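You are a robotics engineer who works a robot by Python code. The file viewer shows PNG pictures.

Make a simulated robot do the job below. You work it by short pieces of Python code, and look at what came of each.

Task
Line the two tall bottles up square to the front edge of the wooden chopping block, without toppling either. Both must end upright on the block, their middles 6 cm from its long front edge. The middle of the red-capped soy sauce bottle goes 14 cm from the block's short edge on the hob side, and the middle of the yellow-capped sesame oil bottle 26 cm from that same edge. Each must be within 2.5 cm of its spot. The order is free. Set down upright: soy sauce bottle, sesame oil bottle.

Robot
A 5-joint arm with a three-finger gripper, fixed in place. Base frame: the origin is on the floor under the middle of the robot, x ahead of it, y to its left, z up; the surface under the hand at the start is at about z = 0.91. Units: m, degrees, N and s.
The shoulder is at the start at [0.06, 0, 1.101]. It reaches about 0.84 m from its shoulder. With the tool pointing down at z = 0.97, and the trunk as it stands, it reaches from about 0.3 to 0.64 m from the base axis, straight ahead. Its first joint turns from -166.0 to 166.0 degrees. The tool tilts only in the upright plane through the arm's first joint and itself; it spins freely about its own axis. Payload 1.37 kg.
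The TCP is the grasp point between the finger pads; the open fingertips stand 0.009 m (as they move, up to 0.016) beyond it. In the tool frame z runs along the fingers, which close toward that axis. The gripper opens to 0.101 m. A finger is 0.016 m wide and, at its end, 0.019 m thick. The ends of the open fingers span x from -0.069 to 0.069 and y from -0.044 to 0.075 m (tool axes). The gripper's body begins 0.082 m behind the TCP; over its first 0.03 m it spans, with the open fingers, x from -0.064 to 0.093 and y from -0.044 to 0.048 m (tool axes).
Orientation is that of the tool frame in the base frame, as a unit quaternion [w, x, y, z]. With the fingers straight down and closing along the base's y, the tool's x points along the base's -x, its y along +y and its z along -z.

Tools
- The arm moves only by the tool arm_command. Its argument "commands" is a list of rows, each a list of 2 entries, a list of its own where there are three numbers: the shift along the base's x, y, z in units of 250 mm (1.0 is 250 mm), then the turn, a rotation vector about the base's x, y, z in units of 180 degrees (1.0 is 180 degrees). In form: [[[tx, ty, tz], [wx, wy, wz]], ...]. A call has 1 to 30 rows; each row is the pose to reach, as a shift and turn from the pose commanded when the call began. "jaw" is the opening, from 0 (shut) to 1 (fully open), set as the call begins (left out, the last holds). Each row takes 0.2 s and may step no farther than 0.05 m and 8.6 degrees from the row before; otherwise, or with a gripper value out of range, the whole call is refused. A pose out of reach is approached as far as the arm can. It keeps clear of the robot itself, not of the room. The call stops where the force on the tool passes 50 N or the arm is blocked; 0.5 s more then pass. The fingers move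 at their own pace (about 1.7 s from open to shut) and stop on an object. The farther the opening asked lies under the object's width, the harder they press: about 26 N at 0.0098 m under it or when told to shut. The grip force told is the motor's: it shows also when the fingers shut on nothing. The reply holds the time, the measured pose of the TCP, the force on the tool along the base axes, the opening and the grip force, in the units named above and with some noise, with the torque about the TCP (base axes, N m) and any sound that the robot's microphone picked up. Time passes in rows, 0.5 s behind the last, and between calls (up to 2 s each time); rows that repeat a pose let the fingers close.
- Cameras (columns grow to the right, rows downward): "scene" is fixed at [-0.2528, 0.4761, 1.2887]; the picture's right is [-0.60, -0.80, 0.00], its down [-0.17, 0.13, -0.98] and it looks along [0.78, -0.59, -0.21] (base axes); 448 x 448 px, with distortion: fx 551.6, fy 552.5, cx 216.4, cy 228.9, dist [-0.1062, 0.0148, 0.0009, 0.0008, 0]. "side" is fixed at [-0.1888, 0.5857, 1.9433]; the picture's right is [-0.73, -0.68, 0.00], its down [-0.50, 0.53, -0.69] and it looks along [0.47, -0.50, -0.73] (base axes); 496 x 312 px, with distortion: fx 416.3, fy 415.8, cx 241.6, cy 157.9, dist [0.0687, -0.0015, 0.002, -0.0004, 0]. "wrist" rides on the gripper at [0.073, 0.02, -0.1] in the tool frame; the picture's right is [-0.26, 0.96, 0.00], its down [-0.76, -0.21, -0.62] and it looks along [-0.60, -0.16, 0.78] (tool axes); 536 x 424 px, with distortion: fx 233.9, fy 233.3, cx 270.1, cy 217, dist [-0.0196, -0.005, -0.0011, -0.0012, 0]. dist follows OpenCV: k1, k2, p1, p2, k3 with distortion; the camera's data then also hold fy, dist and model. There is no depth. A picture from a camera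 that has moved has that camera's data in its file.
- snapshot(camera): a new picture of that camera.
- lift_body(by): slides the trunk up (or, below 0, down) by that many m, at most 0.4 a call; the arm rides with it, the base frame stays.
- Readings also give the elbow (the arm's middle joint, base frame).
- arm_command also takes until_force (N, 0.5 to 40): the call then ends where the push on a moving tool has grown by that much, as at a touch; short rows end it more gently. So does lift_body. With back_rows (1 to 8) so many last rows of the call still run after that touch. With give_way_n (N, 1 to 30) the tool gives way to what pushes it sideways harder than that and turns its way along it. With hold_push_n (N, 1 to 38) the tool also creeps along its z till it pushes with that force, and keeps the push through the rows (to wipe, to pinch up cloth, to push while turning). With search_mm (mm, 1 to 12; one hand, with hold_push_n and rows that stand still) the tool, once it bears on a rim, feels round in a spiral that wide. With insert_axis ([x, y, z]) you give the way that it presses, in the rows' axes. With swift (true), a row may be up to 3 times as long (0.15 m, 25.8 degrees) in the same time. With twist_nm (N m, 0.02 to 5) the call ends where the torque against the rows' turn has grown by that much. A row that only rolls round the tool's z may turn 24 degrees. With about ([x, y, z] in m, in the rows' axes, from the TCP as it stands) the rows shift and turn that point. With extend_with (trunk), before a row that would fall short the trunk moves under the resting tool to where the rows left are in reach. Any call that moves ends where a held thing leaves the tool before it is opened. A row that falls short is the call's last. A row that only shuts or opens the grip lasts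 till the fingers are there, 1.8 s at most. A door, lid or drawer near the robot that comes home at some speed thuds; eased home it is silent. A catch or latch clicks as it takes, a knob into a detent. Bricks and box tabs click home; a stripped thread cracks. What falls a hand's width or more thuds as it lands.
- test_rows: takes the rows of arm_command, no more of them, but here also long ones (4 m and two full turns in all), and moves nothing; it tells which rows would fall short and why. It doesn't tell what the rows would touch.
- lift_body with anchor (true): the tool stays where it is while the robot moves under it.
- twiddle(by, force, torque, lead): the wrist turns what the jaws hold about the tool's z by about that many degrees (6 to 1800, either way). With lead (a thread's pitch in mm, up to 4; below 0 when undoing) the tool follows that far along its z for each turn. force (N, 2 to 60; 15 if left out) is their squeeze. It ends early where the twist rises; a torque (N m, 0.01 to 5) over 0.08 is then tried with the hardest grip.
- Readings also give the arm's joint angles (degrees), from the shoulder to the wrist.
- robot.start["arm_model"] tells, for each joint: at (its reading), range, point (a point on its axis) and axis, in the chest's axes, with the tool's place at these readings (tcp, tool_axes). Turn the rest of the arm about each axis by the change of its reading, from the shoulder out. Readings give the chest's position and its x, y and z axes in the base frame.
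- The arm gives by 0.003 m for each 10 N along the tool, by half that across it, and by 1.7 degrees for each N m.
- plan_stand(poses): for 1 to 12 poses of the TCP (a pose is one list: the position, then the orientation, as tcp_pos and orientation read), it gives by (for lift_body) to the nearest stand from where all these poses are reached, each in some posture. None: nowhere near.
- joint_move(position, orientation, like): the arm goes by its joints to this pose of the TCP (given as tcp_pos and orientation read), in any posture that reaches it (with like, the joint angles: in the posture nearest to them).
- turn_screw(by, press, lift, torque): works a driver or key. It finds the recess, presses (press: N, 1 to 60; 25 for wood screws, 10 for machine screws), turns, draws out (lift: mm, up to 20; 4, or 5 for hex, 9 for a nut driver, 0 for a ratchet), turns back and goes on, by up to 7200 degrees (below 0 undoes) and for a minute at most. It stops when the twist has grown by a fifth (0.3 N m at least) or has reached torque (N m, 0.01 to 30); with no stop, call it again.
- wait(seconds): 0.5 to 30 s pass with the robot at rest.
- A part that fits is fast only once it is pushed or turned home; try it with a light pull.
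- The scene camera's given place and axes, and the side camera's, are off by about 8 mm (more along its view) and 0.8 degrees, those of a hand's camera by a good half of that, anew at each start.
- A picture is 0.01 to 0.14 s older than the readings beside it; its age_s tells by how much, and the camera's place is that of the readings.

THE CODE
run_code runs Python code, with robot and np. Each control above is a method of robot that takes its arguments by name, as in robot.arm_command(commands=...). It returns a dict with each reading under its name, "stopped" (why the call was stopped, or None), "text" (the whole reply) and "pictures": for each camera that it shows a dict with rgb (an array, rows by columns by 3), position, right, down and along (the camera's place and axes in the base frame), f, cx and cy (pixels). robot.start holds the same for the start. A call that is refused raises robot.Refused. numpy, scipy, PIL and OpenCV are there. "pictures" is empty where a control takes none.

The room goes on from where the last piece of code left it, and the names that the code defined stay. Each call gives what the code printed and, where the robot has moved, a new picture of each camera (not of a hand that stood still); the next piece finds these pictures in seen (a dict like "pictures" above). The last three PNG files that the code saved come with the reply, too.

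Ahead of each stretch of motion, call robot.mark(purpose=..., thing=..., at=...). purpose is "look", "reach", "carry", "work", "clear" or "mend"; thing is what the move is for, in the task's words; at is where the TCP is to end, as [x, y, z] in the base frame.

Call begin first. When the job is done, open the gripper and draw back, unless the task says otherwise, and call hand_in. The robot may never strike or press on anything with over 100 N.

Request:
begin()

```text
The code runs in /workdir/runs/start0.
t: 0.0
tcp_pos: [0.3538, -0.0938, 1.2547]
orientation: [0.001, 0.0, 1.0, 0.001]
force: [0.2, 0.1, 0.4]
moment: [0.0, 0.0, -0.02]
gripper_width: 0.0984
gripper_force: 0.2
joint angles: [17.6, 2.4, 0.0, 83.9, 0.0, 93.7, -17.6]
elbow: [0.1092, -0.0153, 1.4382]
trunk travel left (down, up): [-0.5, 0.09]
chest position: [-0.0001, 0.0002, 1.0999]
chest axes: [[1.0, -0.0002, 0.0005], [0.0002, 1.0, -0.0005], [-0.0005, 0.0005, 1.0]]
at 0 s; pictures: scene, wrist, side
```

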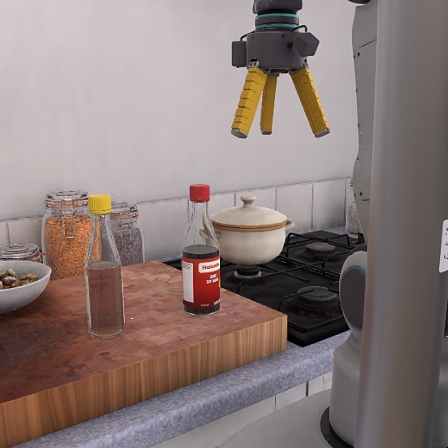

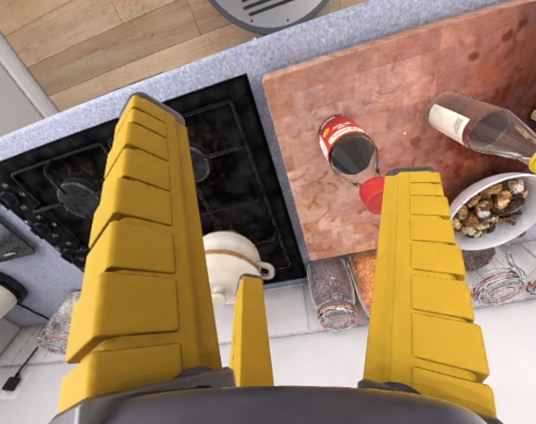

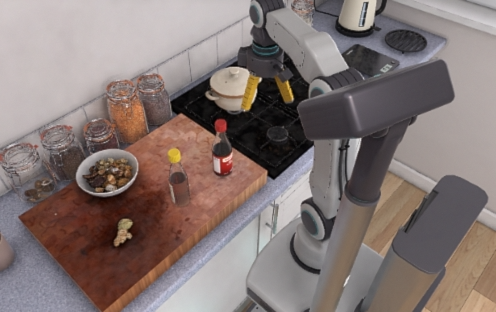

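```python
from PIL import Image
import cv2, json
s=robot.start
print(s.keys())
for k,v in s.items():
    if k!='pictures': print(k, v)
for c,p in s['pictures'].items():
    print(c,{k:v for k,v in p.items() if k!='rgb'}, p['rgb'].shape)
    im=Image.fromarray(p['rgb'])
    im.resize((im.width*3,im.height*3),Image.BICUBIC).save(f'{c}_0.png')
```

```text
dict_keys(['stopped', 'text', 't', 'tcp_pos', 'orientation', 'force', 'moment', 'gripper_width', 'gripper_force', 'joint angles', 'elbow', 'trunk travel left (down, up)', 'chest position', 'chest axes', 'pictures', 'arm_model'])
stopped None
text t: 0.0
tcp_pos: [0.3538, -0.0938, 1.2547]
orientation: [0.001, 0.0, 1.0, 0.001]
force: [0.2, 0.1, 0.4]
moment: [0.0, 0.0, -0.02]
gripper_width: 0.0984
gripper_force: 0.2
joint angles: [17.6, 2.4, 0.0, 83.9, 0.0, 93.7, -17.6]
elbow: [0.1092, -0.0153, 1.4382]
trunk travel left (down, up): [-0.5, 0.09]
chest position: [-0.0001, 0.0002, 1.0999]
chest axes: [[1.0, -0.0002, 0.0005], [0.0002, 1.0, -0.0005], [-0.0005, 0.0005, 1.0]]
t 0.0
tcp_pos [0.3538, -0.0938, 1.2547]
orientation [0.001, 0.0, 1.0, 0.001]
force [0.2, 0.1, 0.4]
moment [0.0, 0.0, -0.02]
gripper_width 0.0984
gripper_force 0.2
joint angles [17.6, 2.4, 0.0, 83.9, 0.0, 93.7, -17.6]
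elbow [0.1092, -0.0153, 1.4382]
trunk travel left (down, up) [-0.5, 0.09]
chest position [-0.0001, 0.0002, 1.0999]
chest axes [[1.0, -0.0002, 0.0005], [0.0002, 1.0, -0.0005], [-0.0005, 0.0005, 1.0]]
arm_model {'at': [17.62, 2.42, 0.0, 83.91, 0.0, 93.68, -17.61], 'range': [[-164.0, 164.0], [-84.0, 118.0], [0.0, 0.0], [2.0, 147.0], [0.0, 0.0], [-115.0, 115.0], [-172.0, 172.0]], 'point': [[0.0605, -0.0005, -0.1563], [0.0606, -0.0006, 0.0], [0.0647, -0.0019, 0.1013], [0.1076, -0.0156, 0.336], [0.1856, -0.0404, 0.3763], [0.3559, -0.0945, 0.3877], [0.3559, -0.0945, 0.3177]], 'axis': [[-0.0005, 0.0005, -1.0], [0.3027, 0.9531, 0.0003], [0.0, 0.0, 0.0], [0.3027, 0.9531, 0.0003], [0.0, 0.0, 0.0], [0.3027, 0.9531, 0.0003], [-0.0005, 0.0005, -1.0]], 'slides': [False, False, False, False, False, False, False], 'tcp': [0.3558, -0.0944, 0.1528], 'tool_axes': [[-1.0, 0.0002, 0.0005], [0.0002, 1.0, 0.0005], [-0.0005, 0.0005, -1.0]]}
scene {'position': array([-0.2528,  0.4761,  1.2887]), 'right': array([-0.6033, -0.7975,  0.    ]), 'down': array([-0.1694,  0.1282, -0.9772]), 'along': array([ 0.7793, -0.5895, -0.2124]), 'f': 551.6, 'cx': 216.4, 'cy': 228.9, 'fy': 552.5, 'dist': array([-0.1062,  0.0148,  0.0009,  0.0008,  0.    ]), 'model': 'radial', 'age_s': 0.02} (448, 448, 3)
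wrist {'position': array([ 0.282 , -0.0734,  1.3547]), 'right': array([ 2.653e-01,  9.642e-01, -1.000e-04]), 'down': array([ 0.7552, -0.2078,  0.6216]), 'along': array([ 0.5993, -0.1651, -0.7834]), 'f': 233.9, 'cx': 270.1, 'cy': 217.0, 'fy': 233.3, 'dist': array([-0.0196, -0.005 , -0.0011, -0.0012,  0.    ]), 'model': 'radial', 'age_s': 0.033} (424, 536, 3)
side {'position': array([-0.1888,  0.5857,  1.9433]), 'right': array([-0.7308, -0.6825,  0.    ]), 'down': array([-0.4969,  0.532 , -0.6856]), 'along': array([ 0.468 , -0.5011, -0.728 ]), 'f': 416.3, 'cx': 241.6, 'cy': 157.9, 'fy': 415.8, 'dist': array([ 0.0687, -0.0015,  0.002 , -0.0004,  0.    ]), 'model': 'radial', 'age_s': 0.032} (312, 496, 3)
at 0 s; pictures: scene_0.png, wrist_0.png, side_0.png
```

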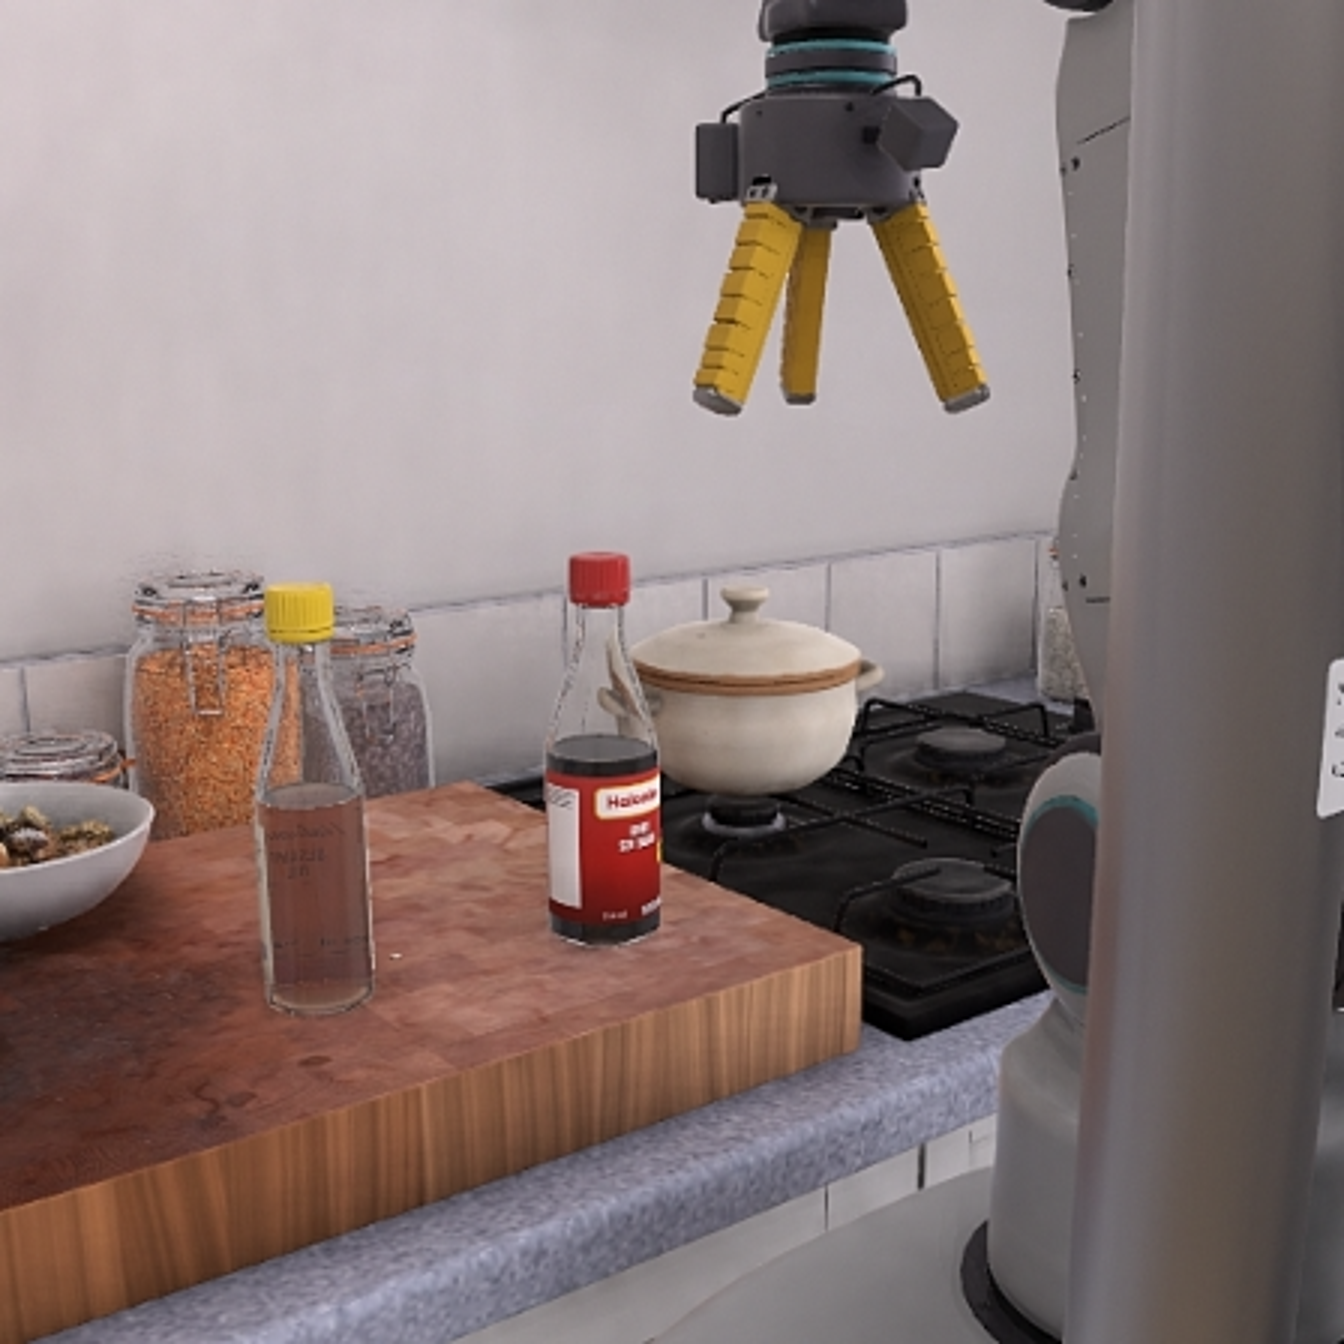

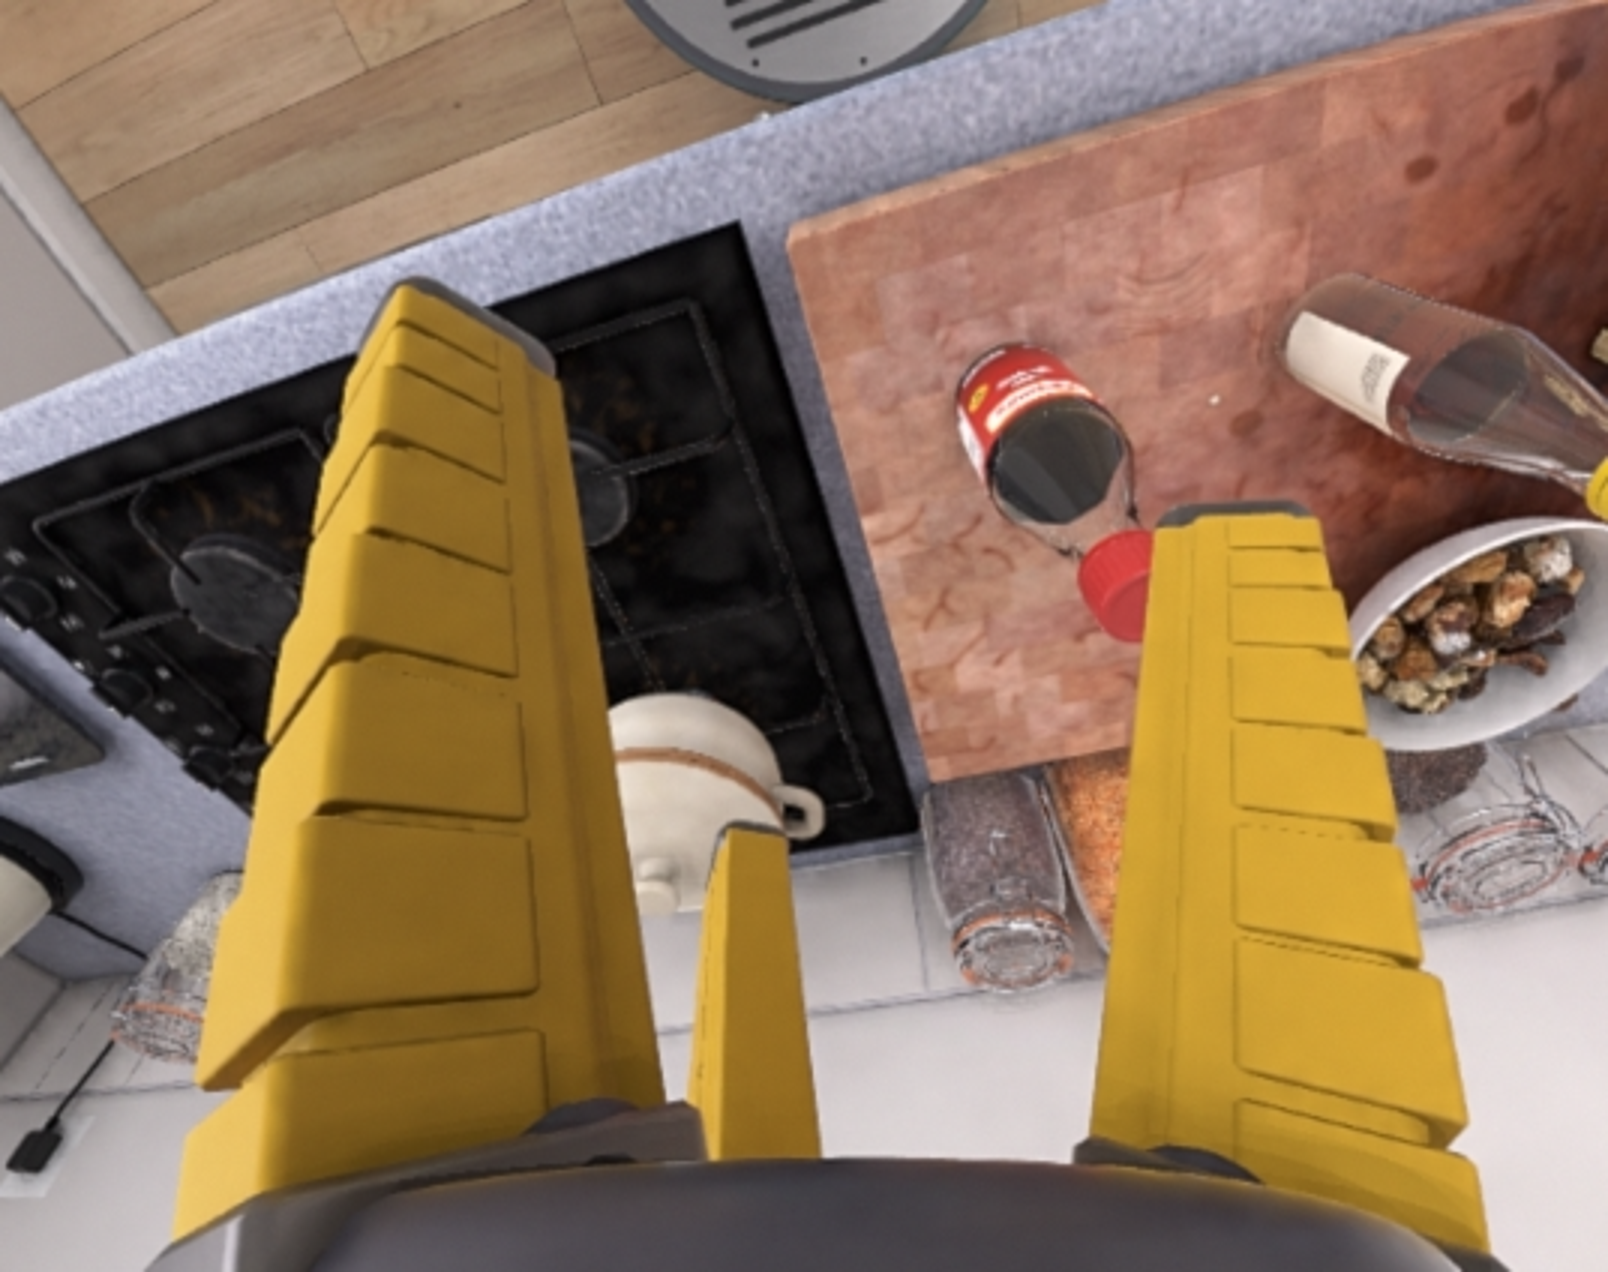

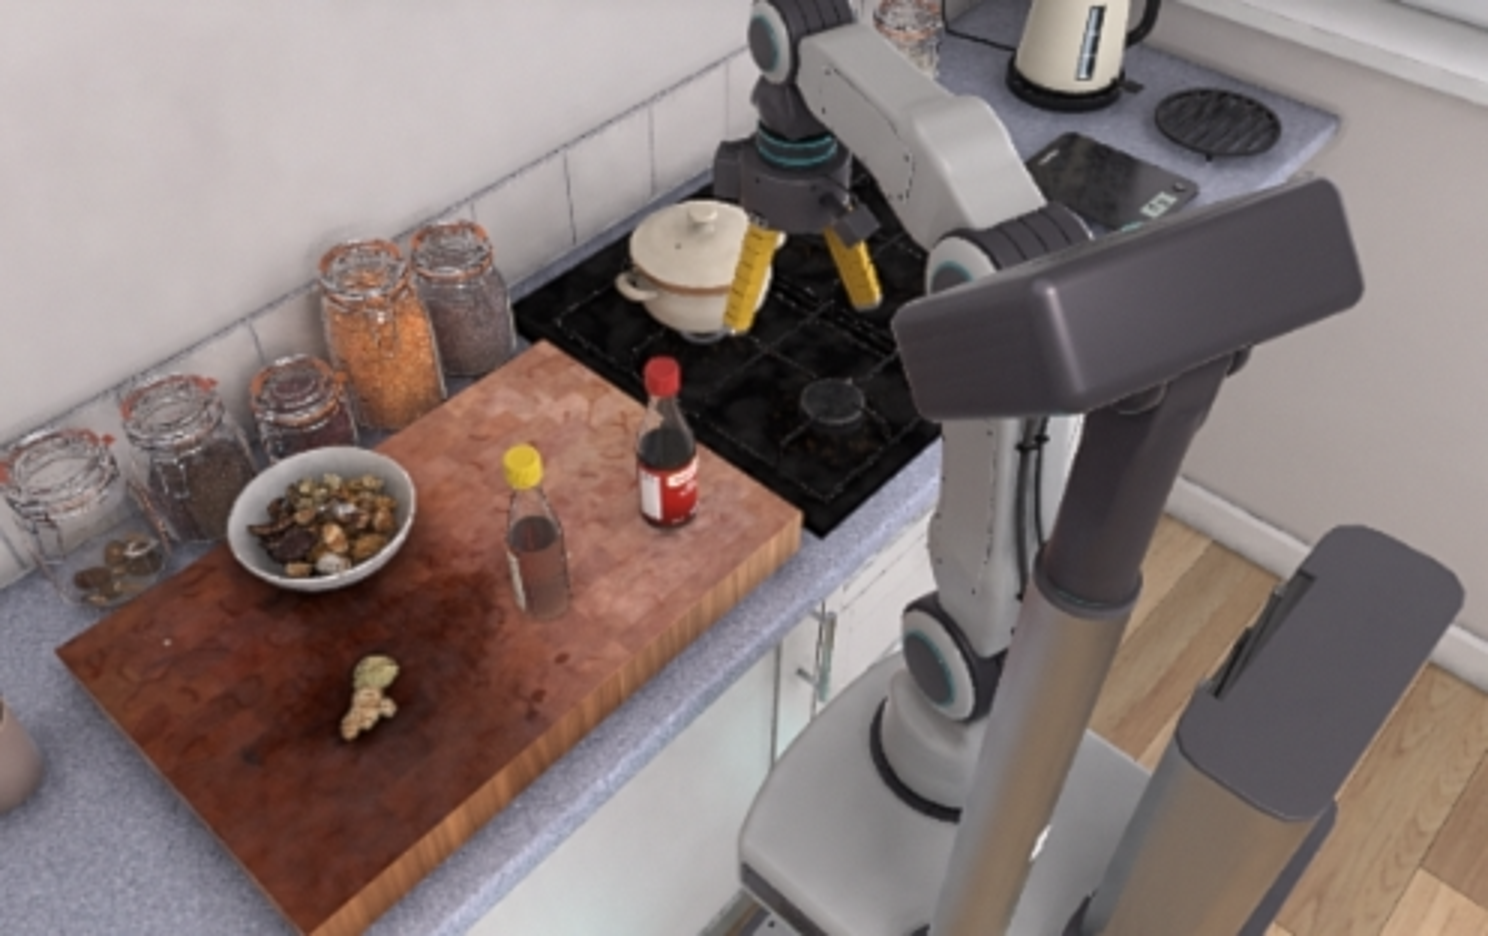

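```python
from PIL import ImageDraw
P0=s['pictures']
def K(p): return np.array([[p['f'],0,p['cx']],[0,p.get('fy',p['f']),p['cy']],[0,0,1.]])
def Rm(p): return np.array([p['right'],p['down'],p['along']],float)
def ray(p,uv):
    n=cv2.undistortPointsIter(np.array([[uv]],float),K(p),np.array(p['dist'],float),None,None,(3,50,1e-9))[0,0]
    d=Rm(p).T@np.array([n[0],n[1],1.]); return np.array(p['position'],float),d/np.linalg.norm(d)
def proj(p,X):
    X=np.atleast_2d(np.array(X,float)); Xc=(X-p['position'])@Rm(p).T
    return cv2.projectPoints(Xc,np.zeros(3),np.zeros(3),K(p),np.array(p['dist'],float))[0][:,0]
def onz(p,uv,z):
    o,d=ray(p,uv); return o+d*(z-o[2])/d[2]
def tri(obs):
    A=np.zeros((3,3));b=np.zeros(3)
    for p,uv in obs:
        o,d=ray(p,uv);M=np.eye(3)-np.outer(d,d);A+=M;b+=M@o
    X=np.linalg.solve(A,b)
    return X,[np.round(proj(p,X)[0]-uv,1) for p,uv in obs]
def crop(p,box,sc=10,grid=10):
    x0,y0,x1,y1=box
    im=Image.fromarray(p['rgb']).crop(box).resize(((x1-x0)*sc,(y1-y0)*sc),Image.BICUBIC)
    d=ImageDraw.Draw(im)
    for x in range((x0//grid+1)*grid,x1,grid):
        X=(x-x0+.5)*sc; d.line([(X,0),(X,8)],fill=(0,255,0)); d.text((X+2,8),str(x),fill=(0,255,0))
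    for y in range((y0//grid+1)*grid,y1,grid):
        Y=(y-y0+.5)*sc; d.line([(0,Y),(8,Y)],fill=(0,255,0)); d.text((10,Y-4),str(y),fill=(0,255,0))
    for x in range((x0//grid+1)*grid,x1,grid):
        for y in range((y0//grid+1)*grid,y1,grid):
            X=(x-x0+.5)*sc;Y=(y-y0+.5)*sc; d.ellipse([X-1,Y-1,X+1,Y+1],fill=(0,255,0))
    return im
crop(P0['scene'],(70,170,300,360),6).save('a.png')
crop(P0['wrist'],(250,0,536,275),5).save('b.png')
crop(P0['side'],(140,100,290,220),9).save('c.png')
```

```text
at 0 s; pictures: a.png, b.png, c.png
```

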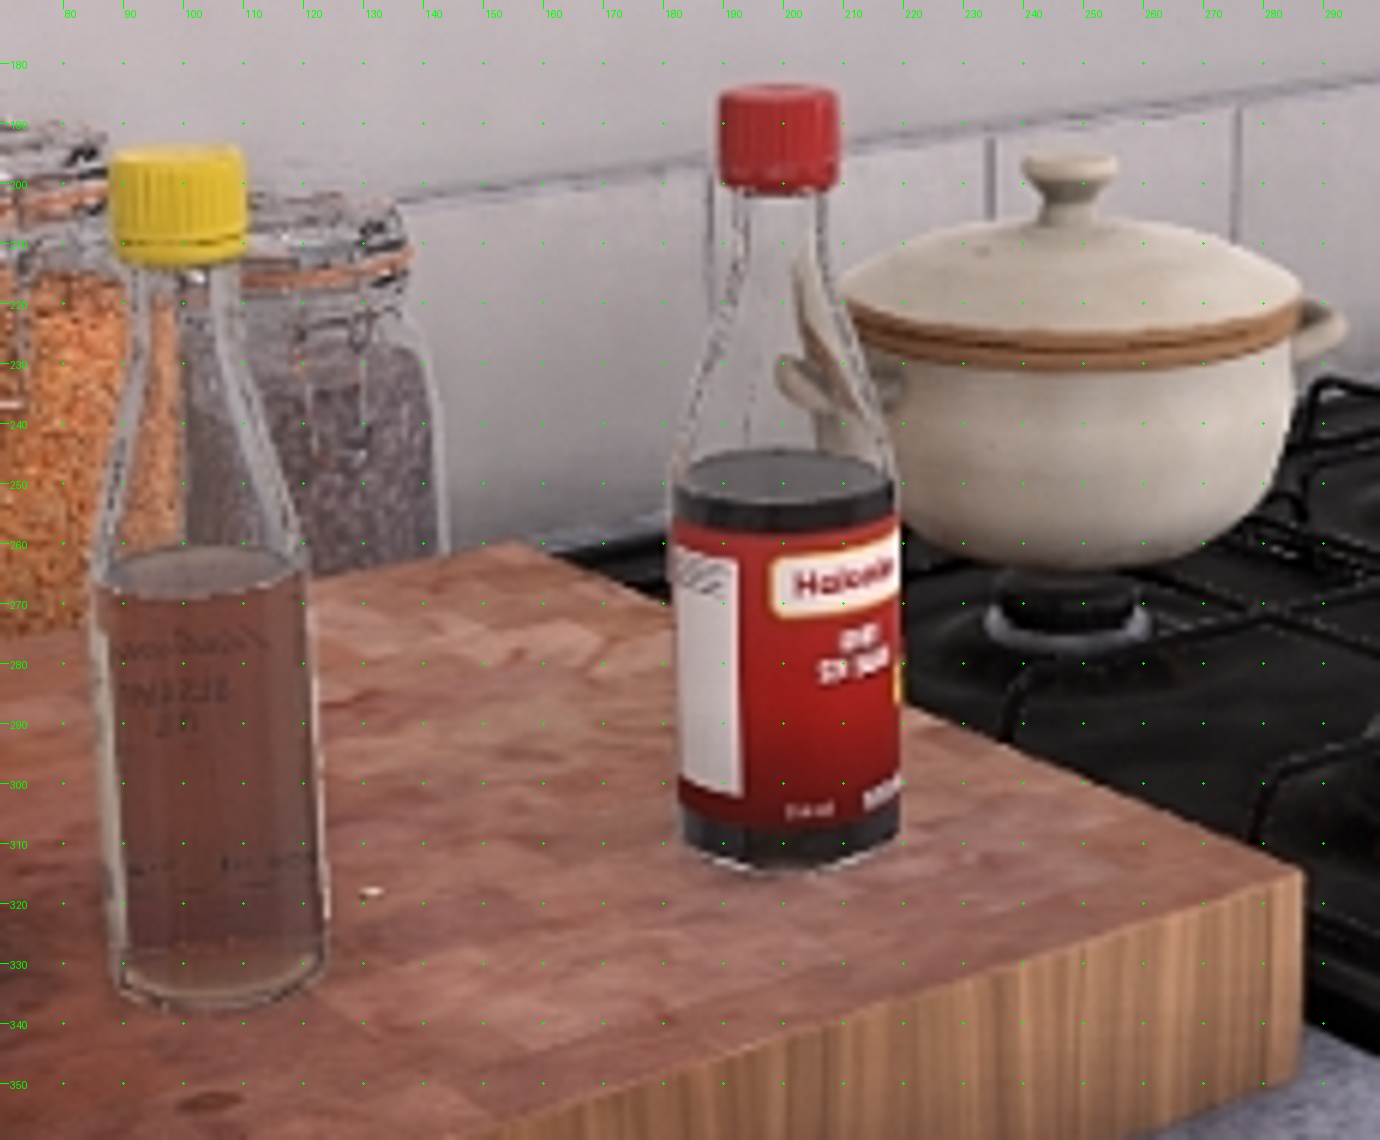

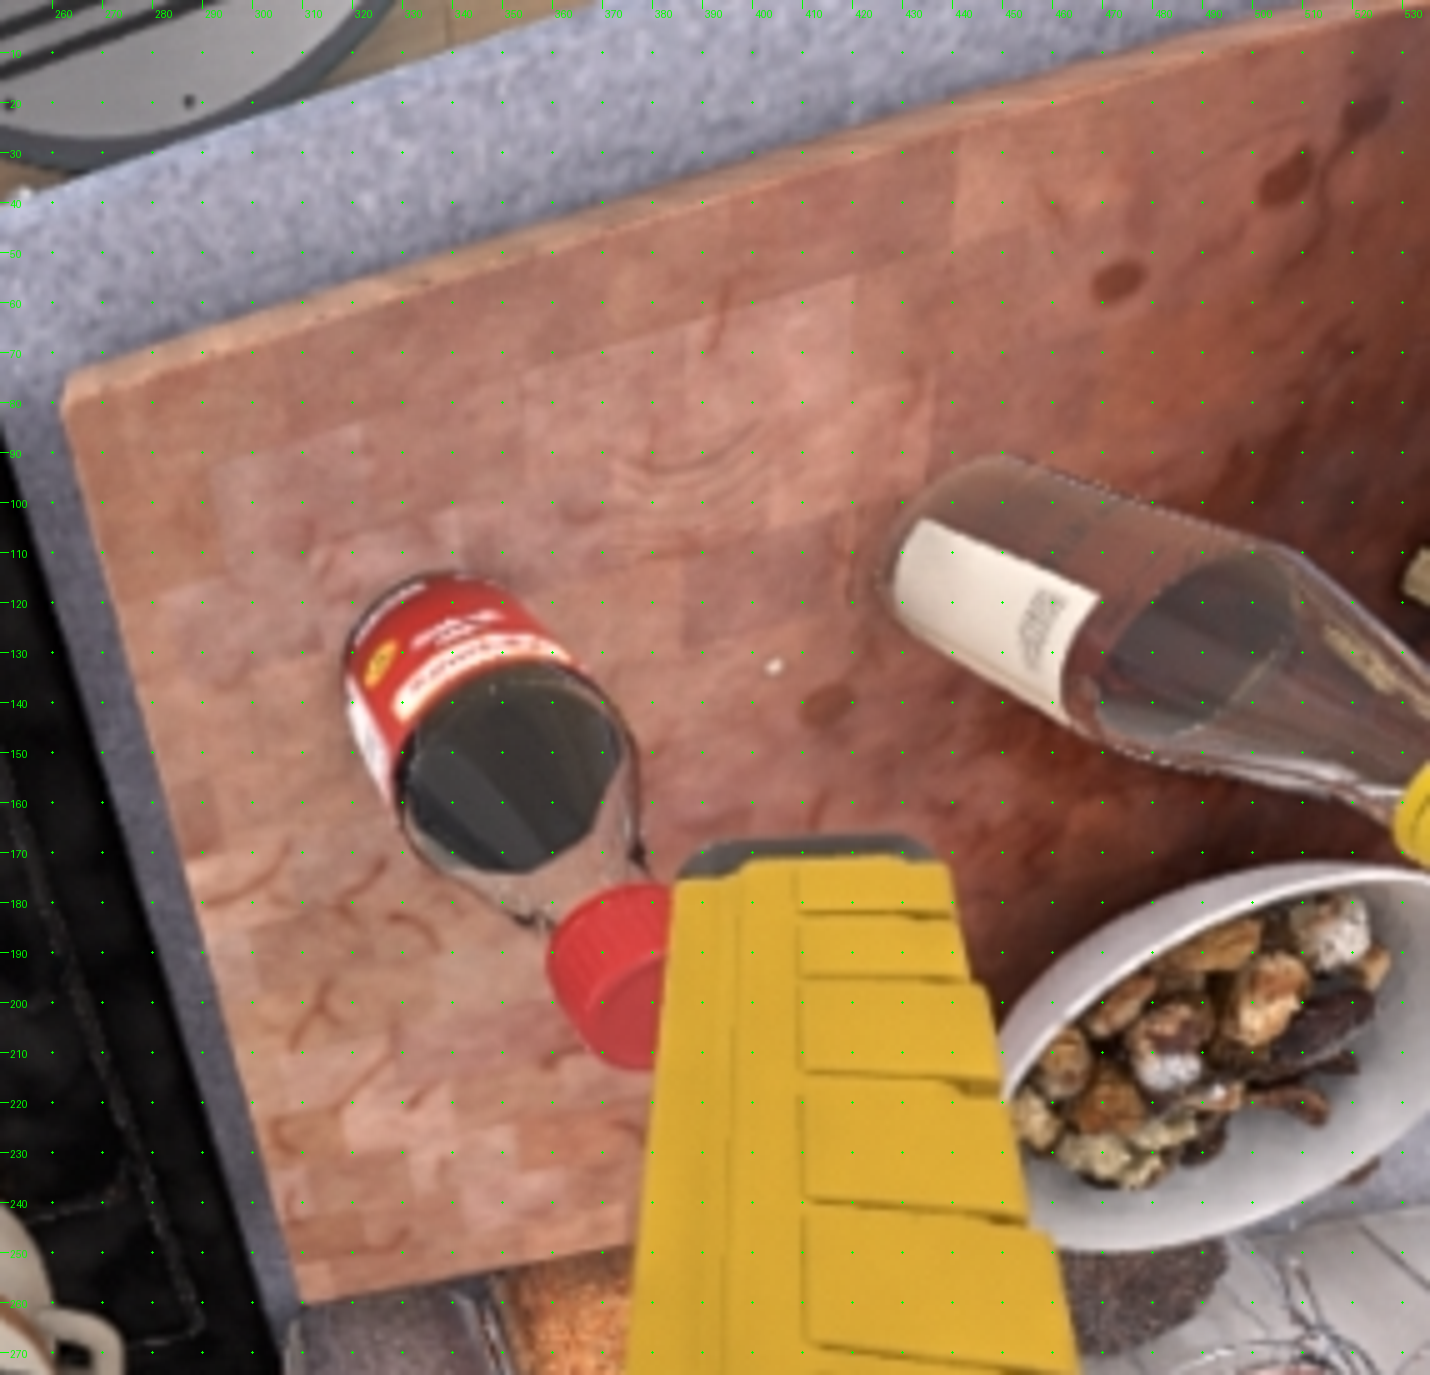

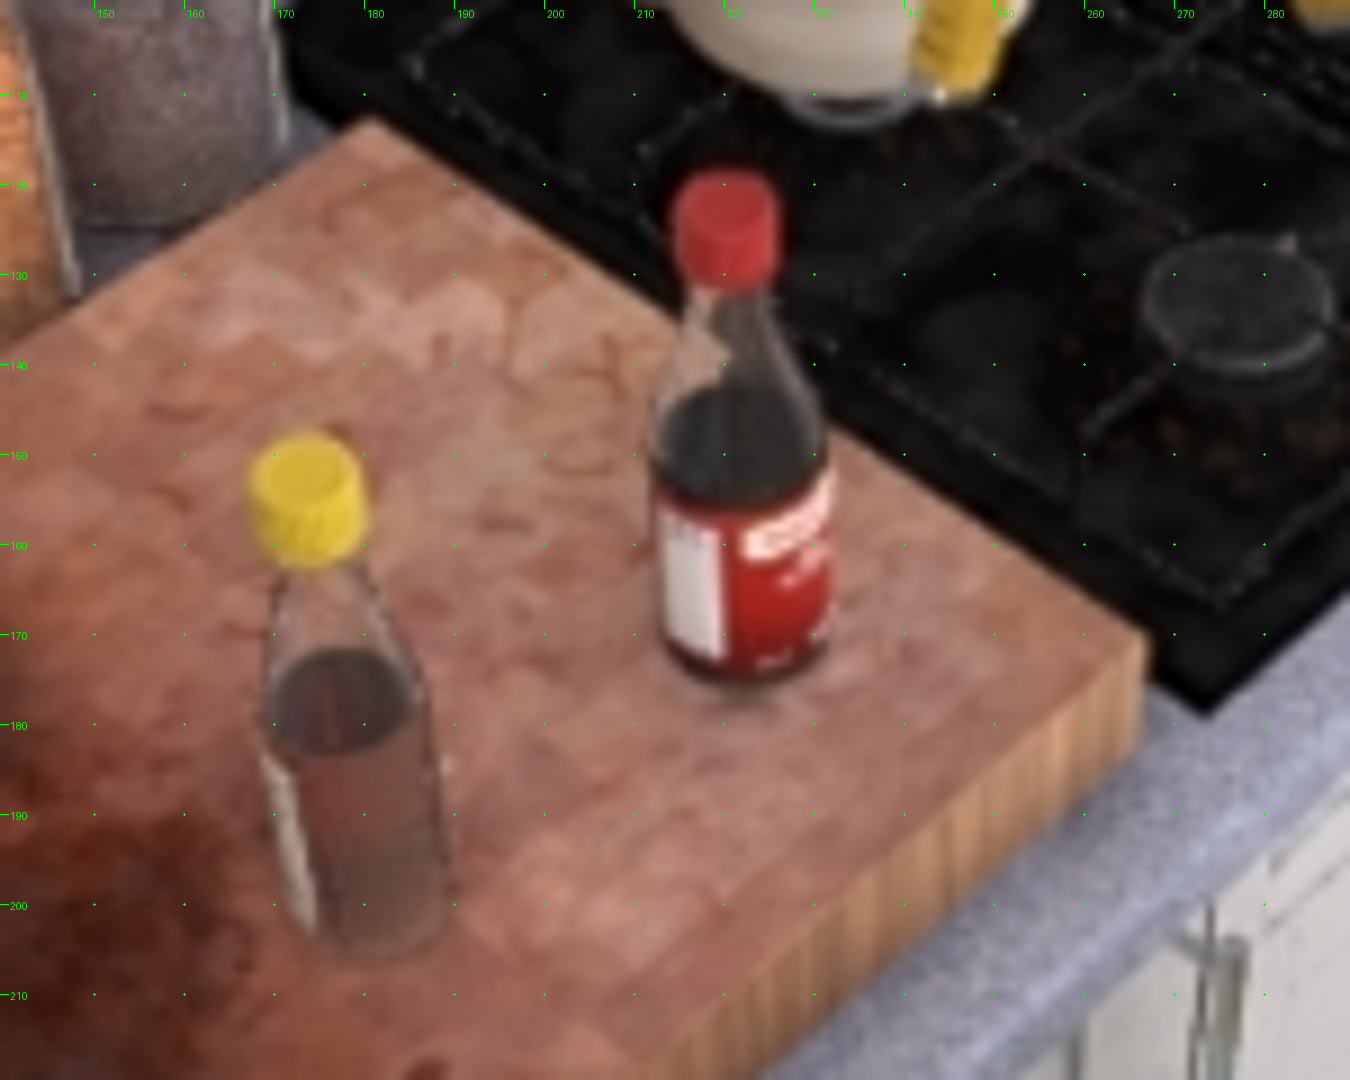

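```python
sc,wr,sd=P0['scene'],P0['wrist'],P0['side']
F={
'FH':dict(scene=(286.8,314.6),wrist=(261.7,80.3),side=(267.0,170.2)),
'BH':dict(scene=(155.5,259.6),wrist=(309.7,260.6),side=(180.7,112.5)),
'FHb':dict(scene=(286.3,348.5),wrist=(263.3,74.3),side=(266.0,182.5)),
'speck':dict(scene=(131.4,318),wrist=(404.2,132.6)),
'spot':dict(scene=(104.3,353),wrist=(473.2,55.8),side=(186.8,219)),
'redtop':dict(scene=(199.3,184.6),side=(220.1,122.6),wrist=(380.5,202)),
'yeltop':dict(scene=(98.9,194.8),side=(173.4,152.3)),
'redliq':dict(scene=(200,248.7),side=(221.6,147.7),wrist=(351.5,154.5)),
'yelliq':dict(scene=(102.7,264.3),side=(177.4,177.4),wrist=(489,129)),
'knob':dict(scene=(247.8,196),side=(233.8,69.5)),
}
for k,v in F.items():
    X,r=tri([(P0[c],np.array(uv)) for c,uv in v.items()]); print(k,X.round(4),r)
crop(sd,(0,190,130,312),9).save('a.png')
crop(sc,(220,0,350,150),8).save('b.png')
crop(sd,(220,0,330,120),9).save('c.png')
```

```text
FH [ 0.3326 -0.0987  0.9756] [array([-3.3, -0.7]), array([0.7, 2.2]), array([2.3, 0.7])]
BH [ 0.7351 -0.0985  0.9747] [array([-3.6,  0.2]), array([-0.5,  1.5]), array([2.2, 0.7])]
FHb [ 0.3318 -0.0977  0.9185] [array([-3.9, -0.5]), array([0.4, 1.6]), array([2.5, 0.5])]
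speck [0.4598 0.1017 0.9769] [array([-0.5, -0.3]), array([-0.5, -0.3])]
spot [0.3786 0.1918 0.974 ] [array([-3.7, -0.5]), array([-0.1,  3.1]), array([2.7, 0.7])]
redtop [ 0.4346 -0.005   1.1742] [array([-3.2,  1. ]), array([2.5, 0.2]), array([1.3, 3.3])]
yeltop [0.4472 0.156  1.1727] [array([-3.2,  0.7]), array([ 1.6, -0.7])]
redliq [ 0.432  -0.0048  1.0748] [array([-2.5,  0.3]), array([2.7, 0.9]), array([1.4, 4. ])]
yelliq [0.4401 0.1587 1.0757] [array([-3.4,  0.2]), array([2.7, 0.7]), array([0.4, 3.5])]
knob [ 0.6551 -0.2879  1.1031] [array([-3.1,  0.5]), array([ 1.9, -0.4])]
at 0 s; pictures: a.png, b.png, c.png
```

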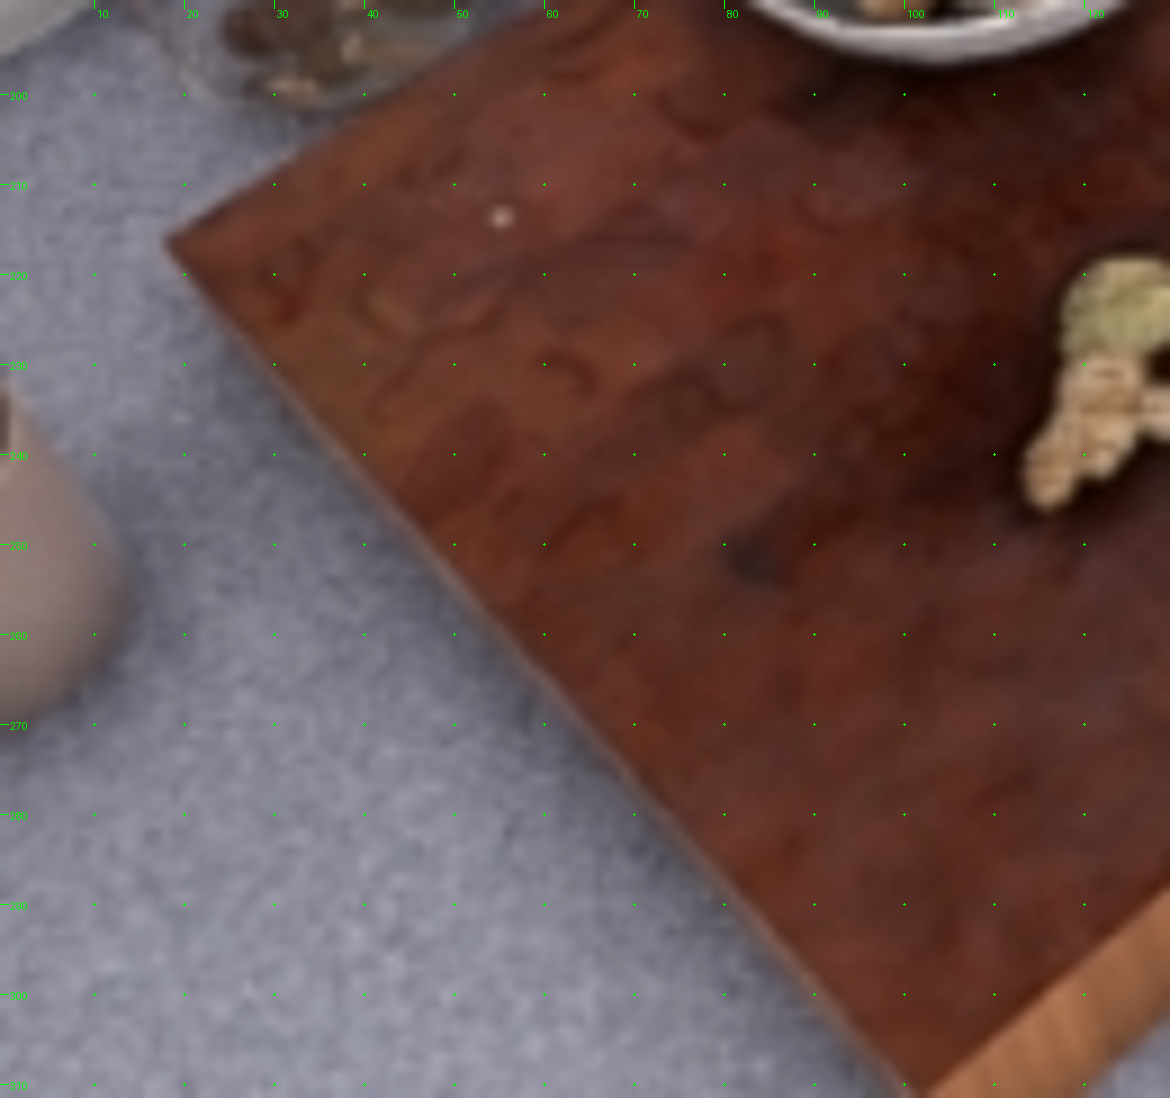

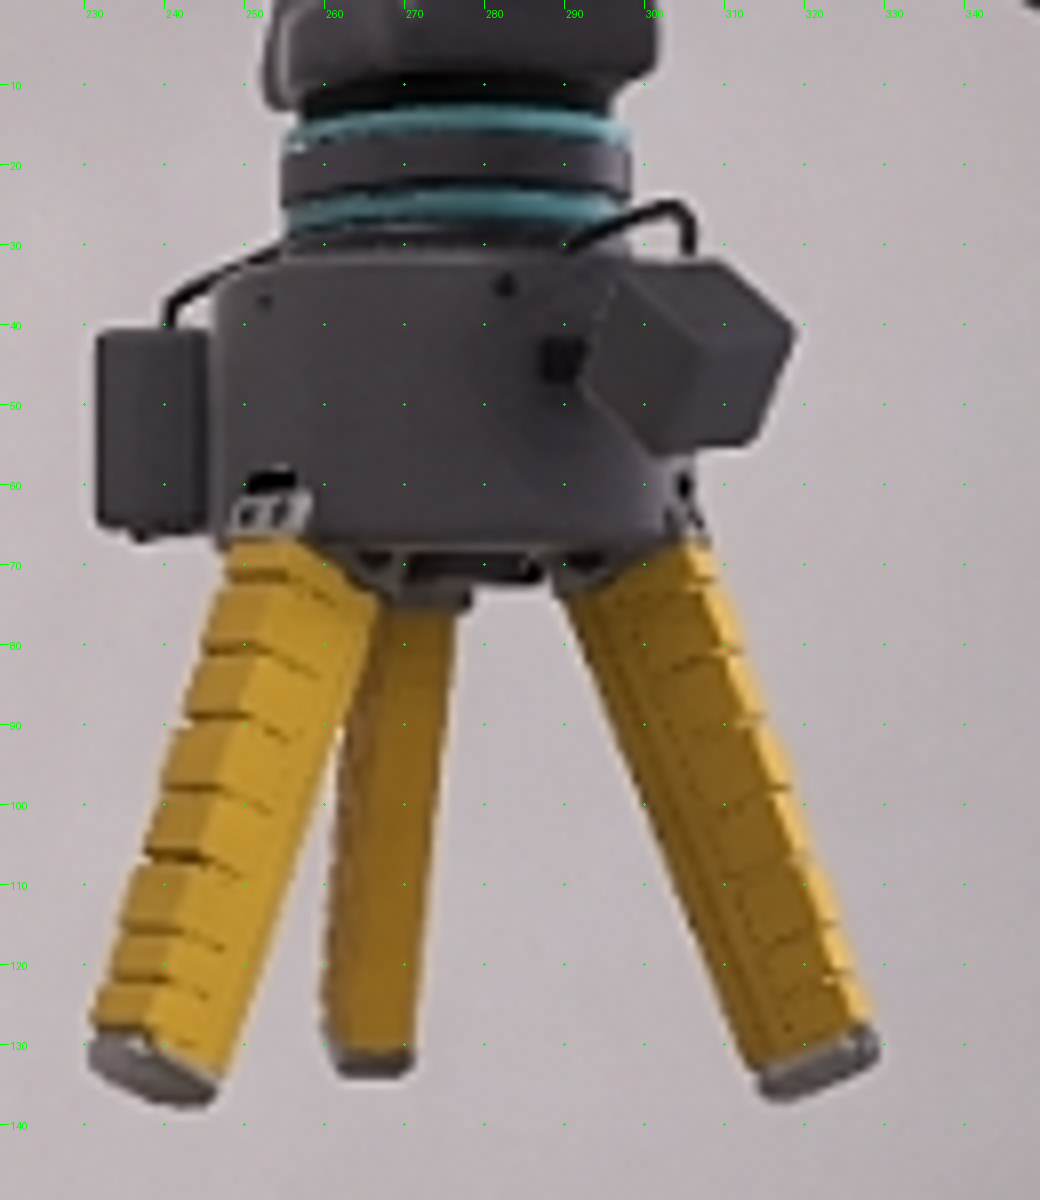

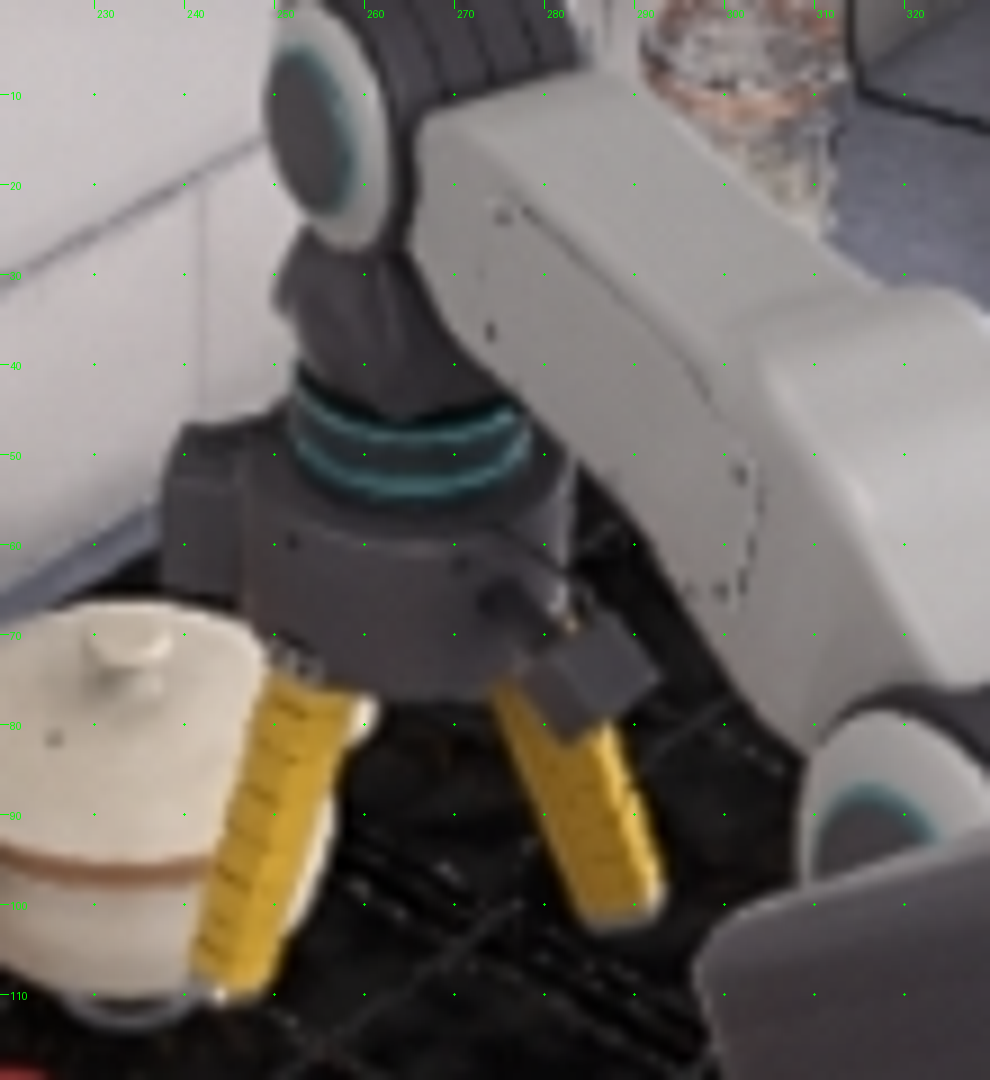

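```python
from scipy.optimize import least_squares
from scipy.spatial.transform import Rotation as Ro
def qR(q): return Ro.from_quat([q[1],q[2],q[3],q[0]])
def adj(p,d):
    q=dict(p); R=Rm(p); U,_,Vt=np.linalg.svd(R); R=U@Vt
    R2=Ro.from_rotvec(d[3:]).as_matrix()@R
    q['position']=np.array(p['position'])+R.T@d[:3]; q['right'],q['down'],q['along']=R2; return q
T0=np.array(s['tcp_pos']);R0=qR(s['orientation'])
F['BF']=dict(side=(17.6,216.4)); F['FF']=dict(side=(102,311.8))
names=list(F)
X0={}
for k,v in F.items():
    X0[k]=tri([(P0[c],np.array(uv)) for c,uv in v.items()])[0] if len(v)>1 else onz(sd,v['side'],0.975)
tips={'scene':[(238.5,134.0),(321.8,133.0),(266,132.0)],'side':[(245.2,108.6),(288.8,100.6),None]}
ang=np.radians([90,-30,210])
def unpack(x):
    d={c:x[6*i:6*i+6] for i,c in enumerate(['scene','side','wrist'])}
    X={k:x[18+3*i:21+3*i] for i,k in enumerate(names)}
    return d,X,x[-3:]
def res(x):
    d,X,(r,zt,zb)=unpack(x); C={c:adj(P0[c],d[c]) for c in d}; out=[]
    for c in d:
        f=0.6 if c=='wrist' else 1
        out+=list(d[c][:3]/(np.array([.004,.004,.007])*f))+list(d[c][3:]/(np.radians(.5)*f))
    for k,v in F.items():
        for c,uv in v.items(): out+=list((proj(C[c],X[k])[0]-uv)/(0.5 if 'liq' not in k and not(k=='redtop' and c=='wrist') else 1.2))
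    for c in tips:
        for a,uv in zip(ang,tips[c]):
            if uv: out+=list((proj(C[c],T0+R0.apply([r*np.cos(a),r*np.sin(a),zt]))[0]-uv)/0.8)
    out+=[(r-.066)/.002,(zt-.006)/.002]
    # gripper axis (ring centre column)
    out.append((proj(C['scene'],T0+R0.apply([0,0,-.153]))[0][0]-276.4)/.6)
    out.append((proj(C['side'],T0+R0.apply([0,0,-.153]))[0][0]-265.2)/.6)
    for k in ['FH','BH','speck','spot','BF','FF']: out.append((X[k][2]-zb)/.0005)
    out+=list((X['FH'][:2]-X['FHb'][:2])/.0005)
    out+=list((X['FH']+X['BF']-X['BH']-X['FF'])[:2]/.001)
    out.append(np.dot(X['BH']-X['FH'],X['FF']-X['FH'])/.0005)
    out+=list((X['redtop']-X['redliq'])[:2]/.001)+list((X['yeltop']-X['yelliq'])[:2]/.001)
    out.append((X['FHb'][2]-.91)/.008)
    return np.array(out)
x0=np.concatenate([np.zeros(18)]+[X0[k] for k in names]+[[.066,.006,.975]])
sol=least_squares(res,x0,x_scale=0.01)
d,X,ex=unpack(sol.x); print(sol.cost,ex)
cov=np.linalg.inv(sol.jac.T@sol.jac); sdv=np.sqrt(np.diag(cov))
for c in d: print(c,(d[c][:3]*1000).round(1),np.degrees(d[c][3:]).round(2))
for i,k in enumerate(names): print(k,X[k].round(4),(sdv[18+3*i:21+3*i]*1000).round(1))
D=d; C={c:adj(P0[c],d[c]) for c in d}
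print(res(sol.x).round(1))
```

```text
12.382658869437206 [0.06922902 0.00500429 0.97117822]
scene [ 2.3  1.6 -0.5] [ 0.2   0.16 -0.37]
side [ 3.9 -0.2  1.4] [ 0.3  -0.39 -0.21]
wrist [-0.3 -1.5  0.1] [-0.17  0.36 -0.12]
FH [ 0.3272 -0.1     0.9709] [2.  1.9 2.6]
BH [ 0.7269 -0.1002  0.9713] [4.1 2.3 2.7]
FHb [ 0.3271 -0.0999  0.9126] [2.  2.  2.9]
speck [0.4606 0.1019 0.9714] [2.6 1.8 2.6]
spot [0.3737 0.1902 0.9711] [2.4 2.  2.6]
redtop [ 0.4283 -0.0069  1.1718] [2.1 1.6 1.9]
yeltop [0.4353 0.1564 1.1719] [2.4 1.8 2. ]
redliq [ 0.4278 -0.0068  1.0701] [2.2 1.7 2.7]
yelliq [0.4353 0.1563 1.0728] [2.4 1.9 2.5]
knob [ 0.6414 -0.2847  1.0999] [4.7 4.1 2.9]
BF [0.7265 0.4973 0.9711] [5.  3.4 2.7]
FF [0.3271 0.4978 0.9712] [3.2 3.2 2.7]
[ 0.6  0.4 -0.1  0.4  0.3 -0.7  1.  -0.   0.2  0.6 -0.8 -0.4 -0.1 -0.6
  0.  -0.6  1.2 -0.4  0.4 -1.   0.3 -0.5 -0.3  0.3 -0.4  0.2 -0.4 -0.5
 -0.   0.4 -0.4  0.2 -0.5  0.3  0.  -0.2 -0.   0.7 -0.1  0.2 -0.2 -0.3
  0.   0.1  0.6  0.3 -0.   0.1  0.4 -0.9  0.4 -0.9  0.1 -0.  -0.   0.
  0.3  0.6  0.   0.3  0.3  1.2 -0.   0.3  0.2 -0.   0.2  0.3  0.2 -0.
 -0.4  0.1 -0.5 -0.2  0.1 -0.3  1.   0.3 -0.6  0.9 -0.5 -1.4 -0.4  0.9
 -0.1 -0.1  1.6 -0.5  0.5  0.5 -0.5  0.3  0.4 -0.1 -0.1 -0.   0.3 -0.2
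 -0.2 -0.3 -0.4  0.5 -0.1  0.1  0.1  0.3]
at 0 s; pictures: none, as the robot has not moved
```

```python
from scipy.interpolate import CubicSpline
cmd=np.array(s['tcp_pos'],float)
def rows_for(pts,n):
    pts=np.array([cmd]+[np.array(p,float) for p in pts])
    if len(pts)==2: f=lambda u: pts[0]+np.outer(u,pts[1]-pts[0])
    else:
        # Bezier through control points
        from math import comb
        m=len(pts)-1
        f=lambda u: sum(np.outer(comb(m,i)*u**i*(1-u)**(m-i),pts[i]) for i in range(m+1))
    uu=np.linspace(0,1,400);pp=f(uu);L=np.r_[0,np.cumsum(np.linalg.norm(np.diff(pp,axis=0),axis=1))]
    t=np.arange(1,n+1)/n; e=(1-np.cos(np.pi*t))/2
    path=f(np.interp(e*L[-1],L,uu))
    return path,[[((p-cmd)/0.25).tolist(),[0,0,0]] for p in path]
def go(pts,n,hold=0,**kw):
    global cmd
    path,rows=rows_for(pts,n); rows+= [rows[-1]]*hold
    r=robot.arm_command(commands=rows,**kw)
    cmd=path[-1].copy() if not r['stopped'] else np.array(r['tcp_pos'],float)
    print(r['text']); return r
soy=np.array([0.428,-0.007]); oil=np.array([0.4353,0.1564])
for tgt in [[*soy,1.21],[*soy,1.16],[.387,.04,1.16],[*oil,1.16],[.387,.16,1.16],[.387,.16,1.25]]:
    print(robot.test_rows(commands=[[((np.array(tgt)-cmd)/.25).tolist(),[0,0,0]]])['text'])
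robot.mark(purpose='reach',thing='soy sauce bottle',at=[*soy,1.16])
r=go([[0.42,-0.016,1.25],[*soy,1.21]],8,jaw=0.75)
```

```text
every row is in reach
every row is in reach
every row is in reach
every row is in reach
every row is in reach
every row is in reach
t: 2.6
tcp_pos: [0.4284, -0.0071, 1.2089]
orientation: [0.002, 0.0, 1.0, 0.001]
force: [0.0, -0.1, 0.0]
moment: [0.0, 0.01, -0.01]
gripper_width: 0.0743
gripper_force: 2.0
joint angles: [1.3, 12.0, 0.0, 81.3, 0.0, 86.7, -1.3]
elbow: [0.1657, -0.0014, 1.4228]
joints allow a turn about the tool's z of: [170.0, -170.0]
trunk travel left (down, up): [-0.5, 0.09]
chest position: [0.0002, 0.0003, 1.0999]
chest axes: [[1.0, 0.0, 0.0003], [0.0, 1.0, -0.0007], [-0.0003, 0.0007, 1.0]]
at 3 s; pictures: scene, wrist, side
```

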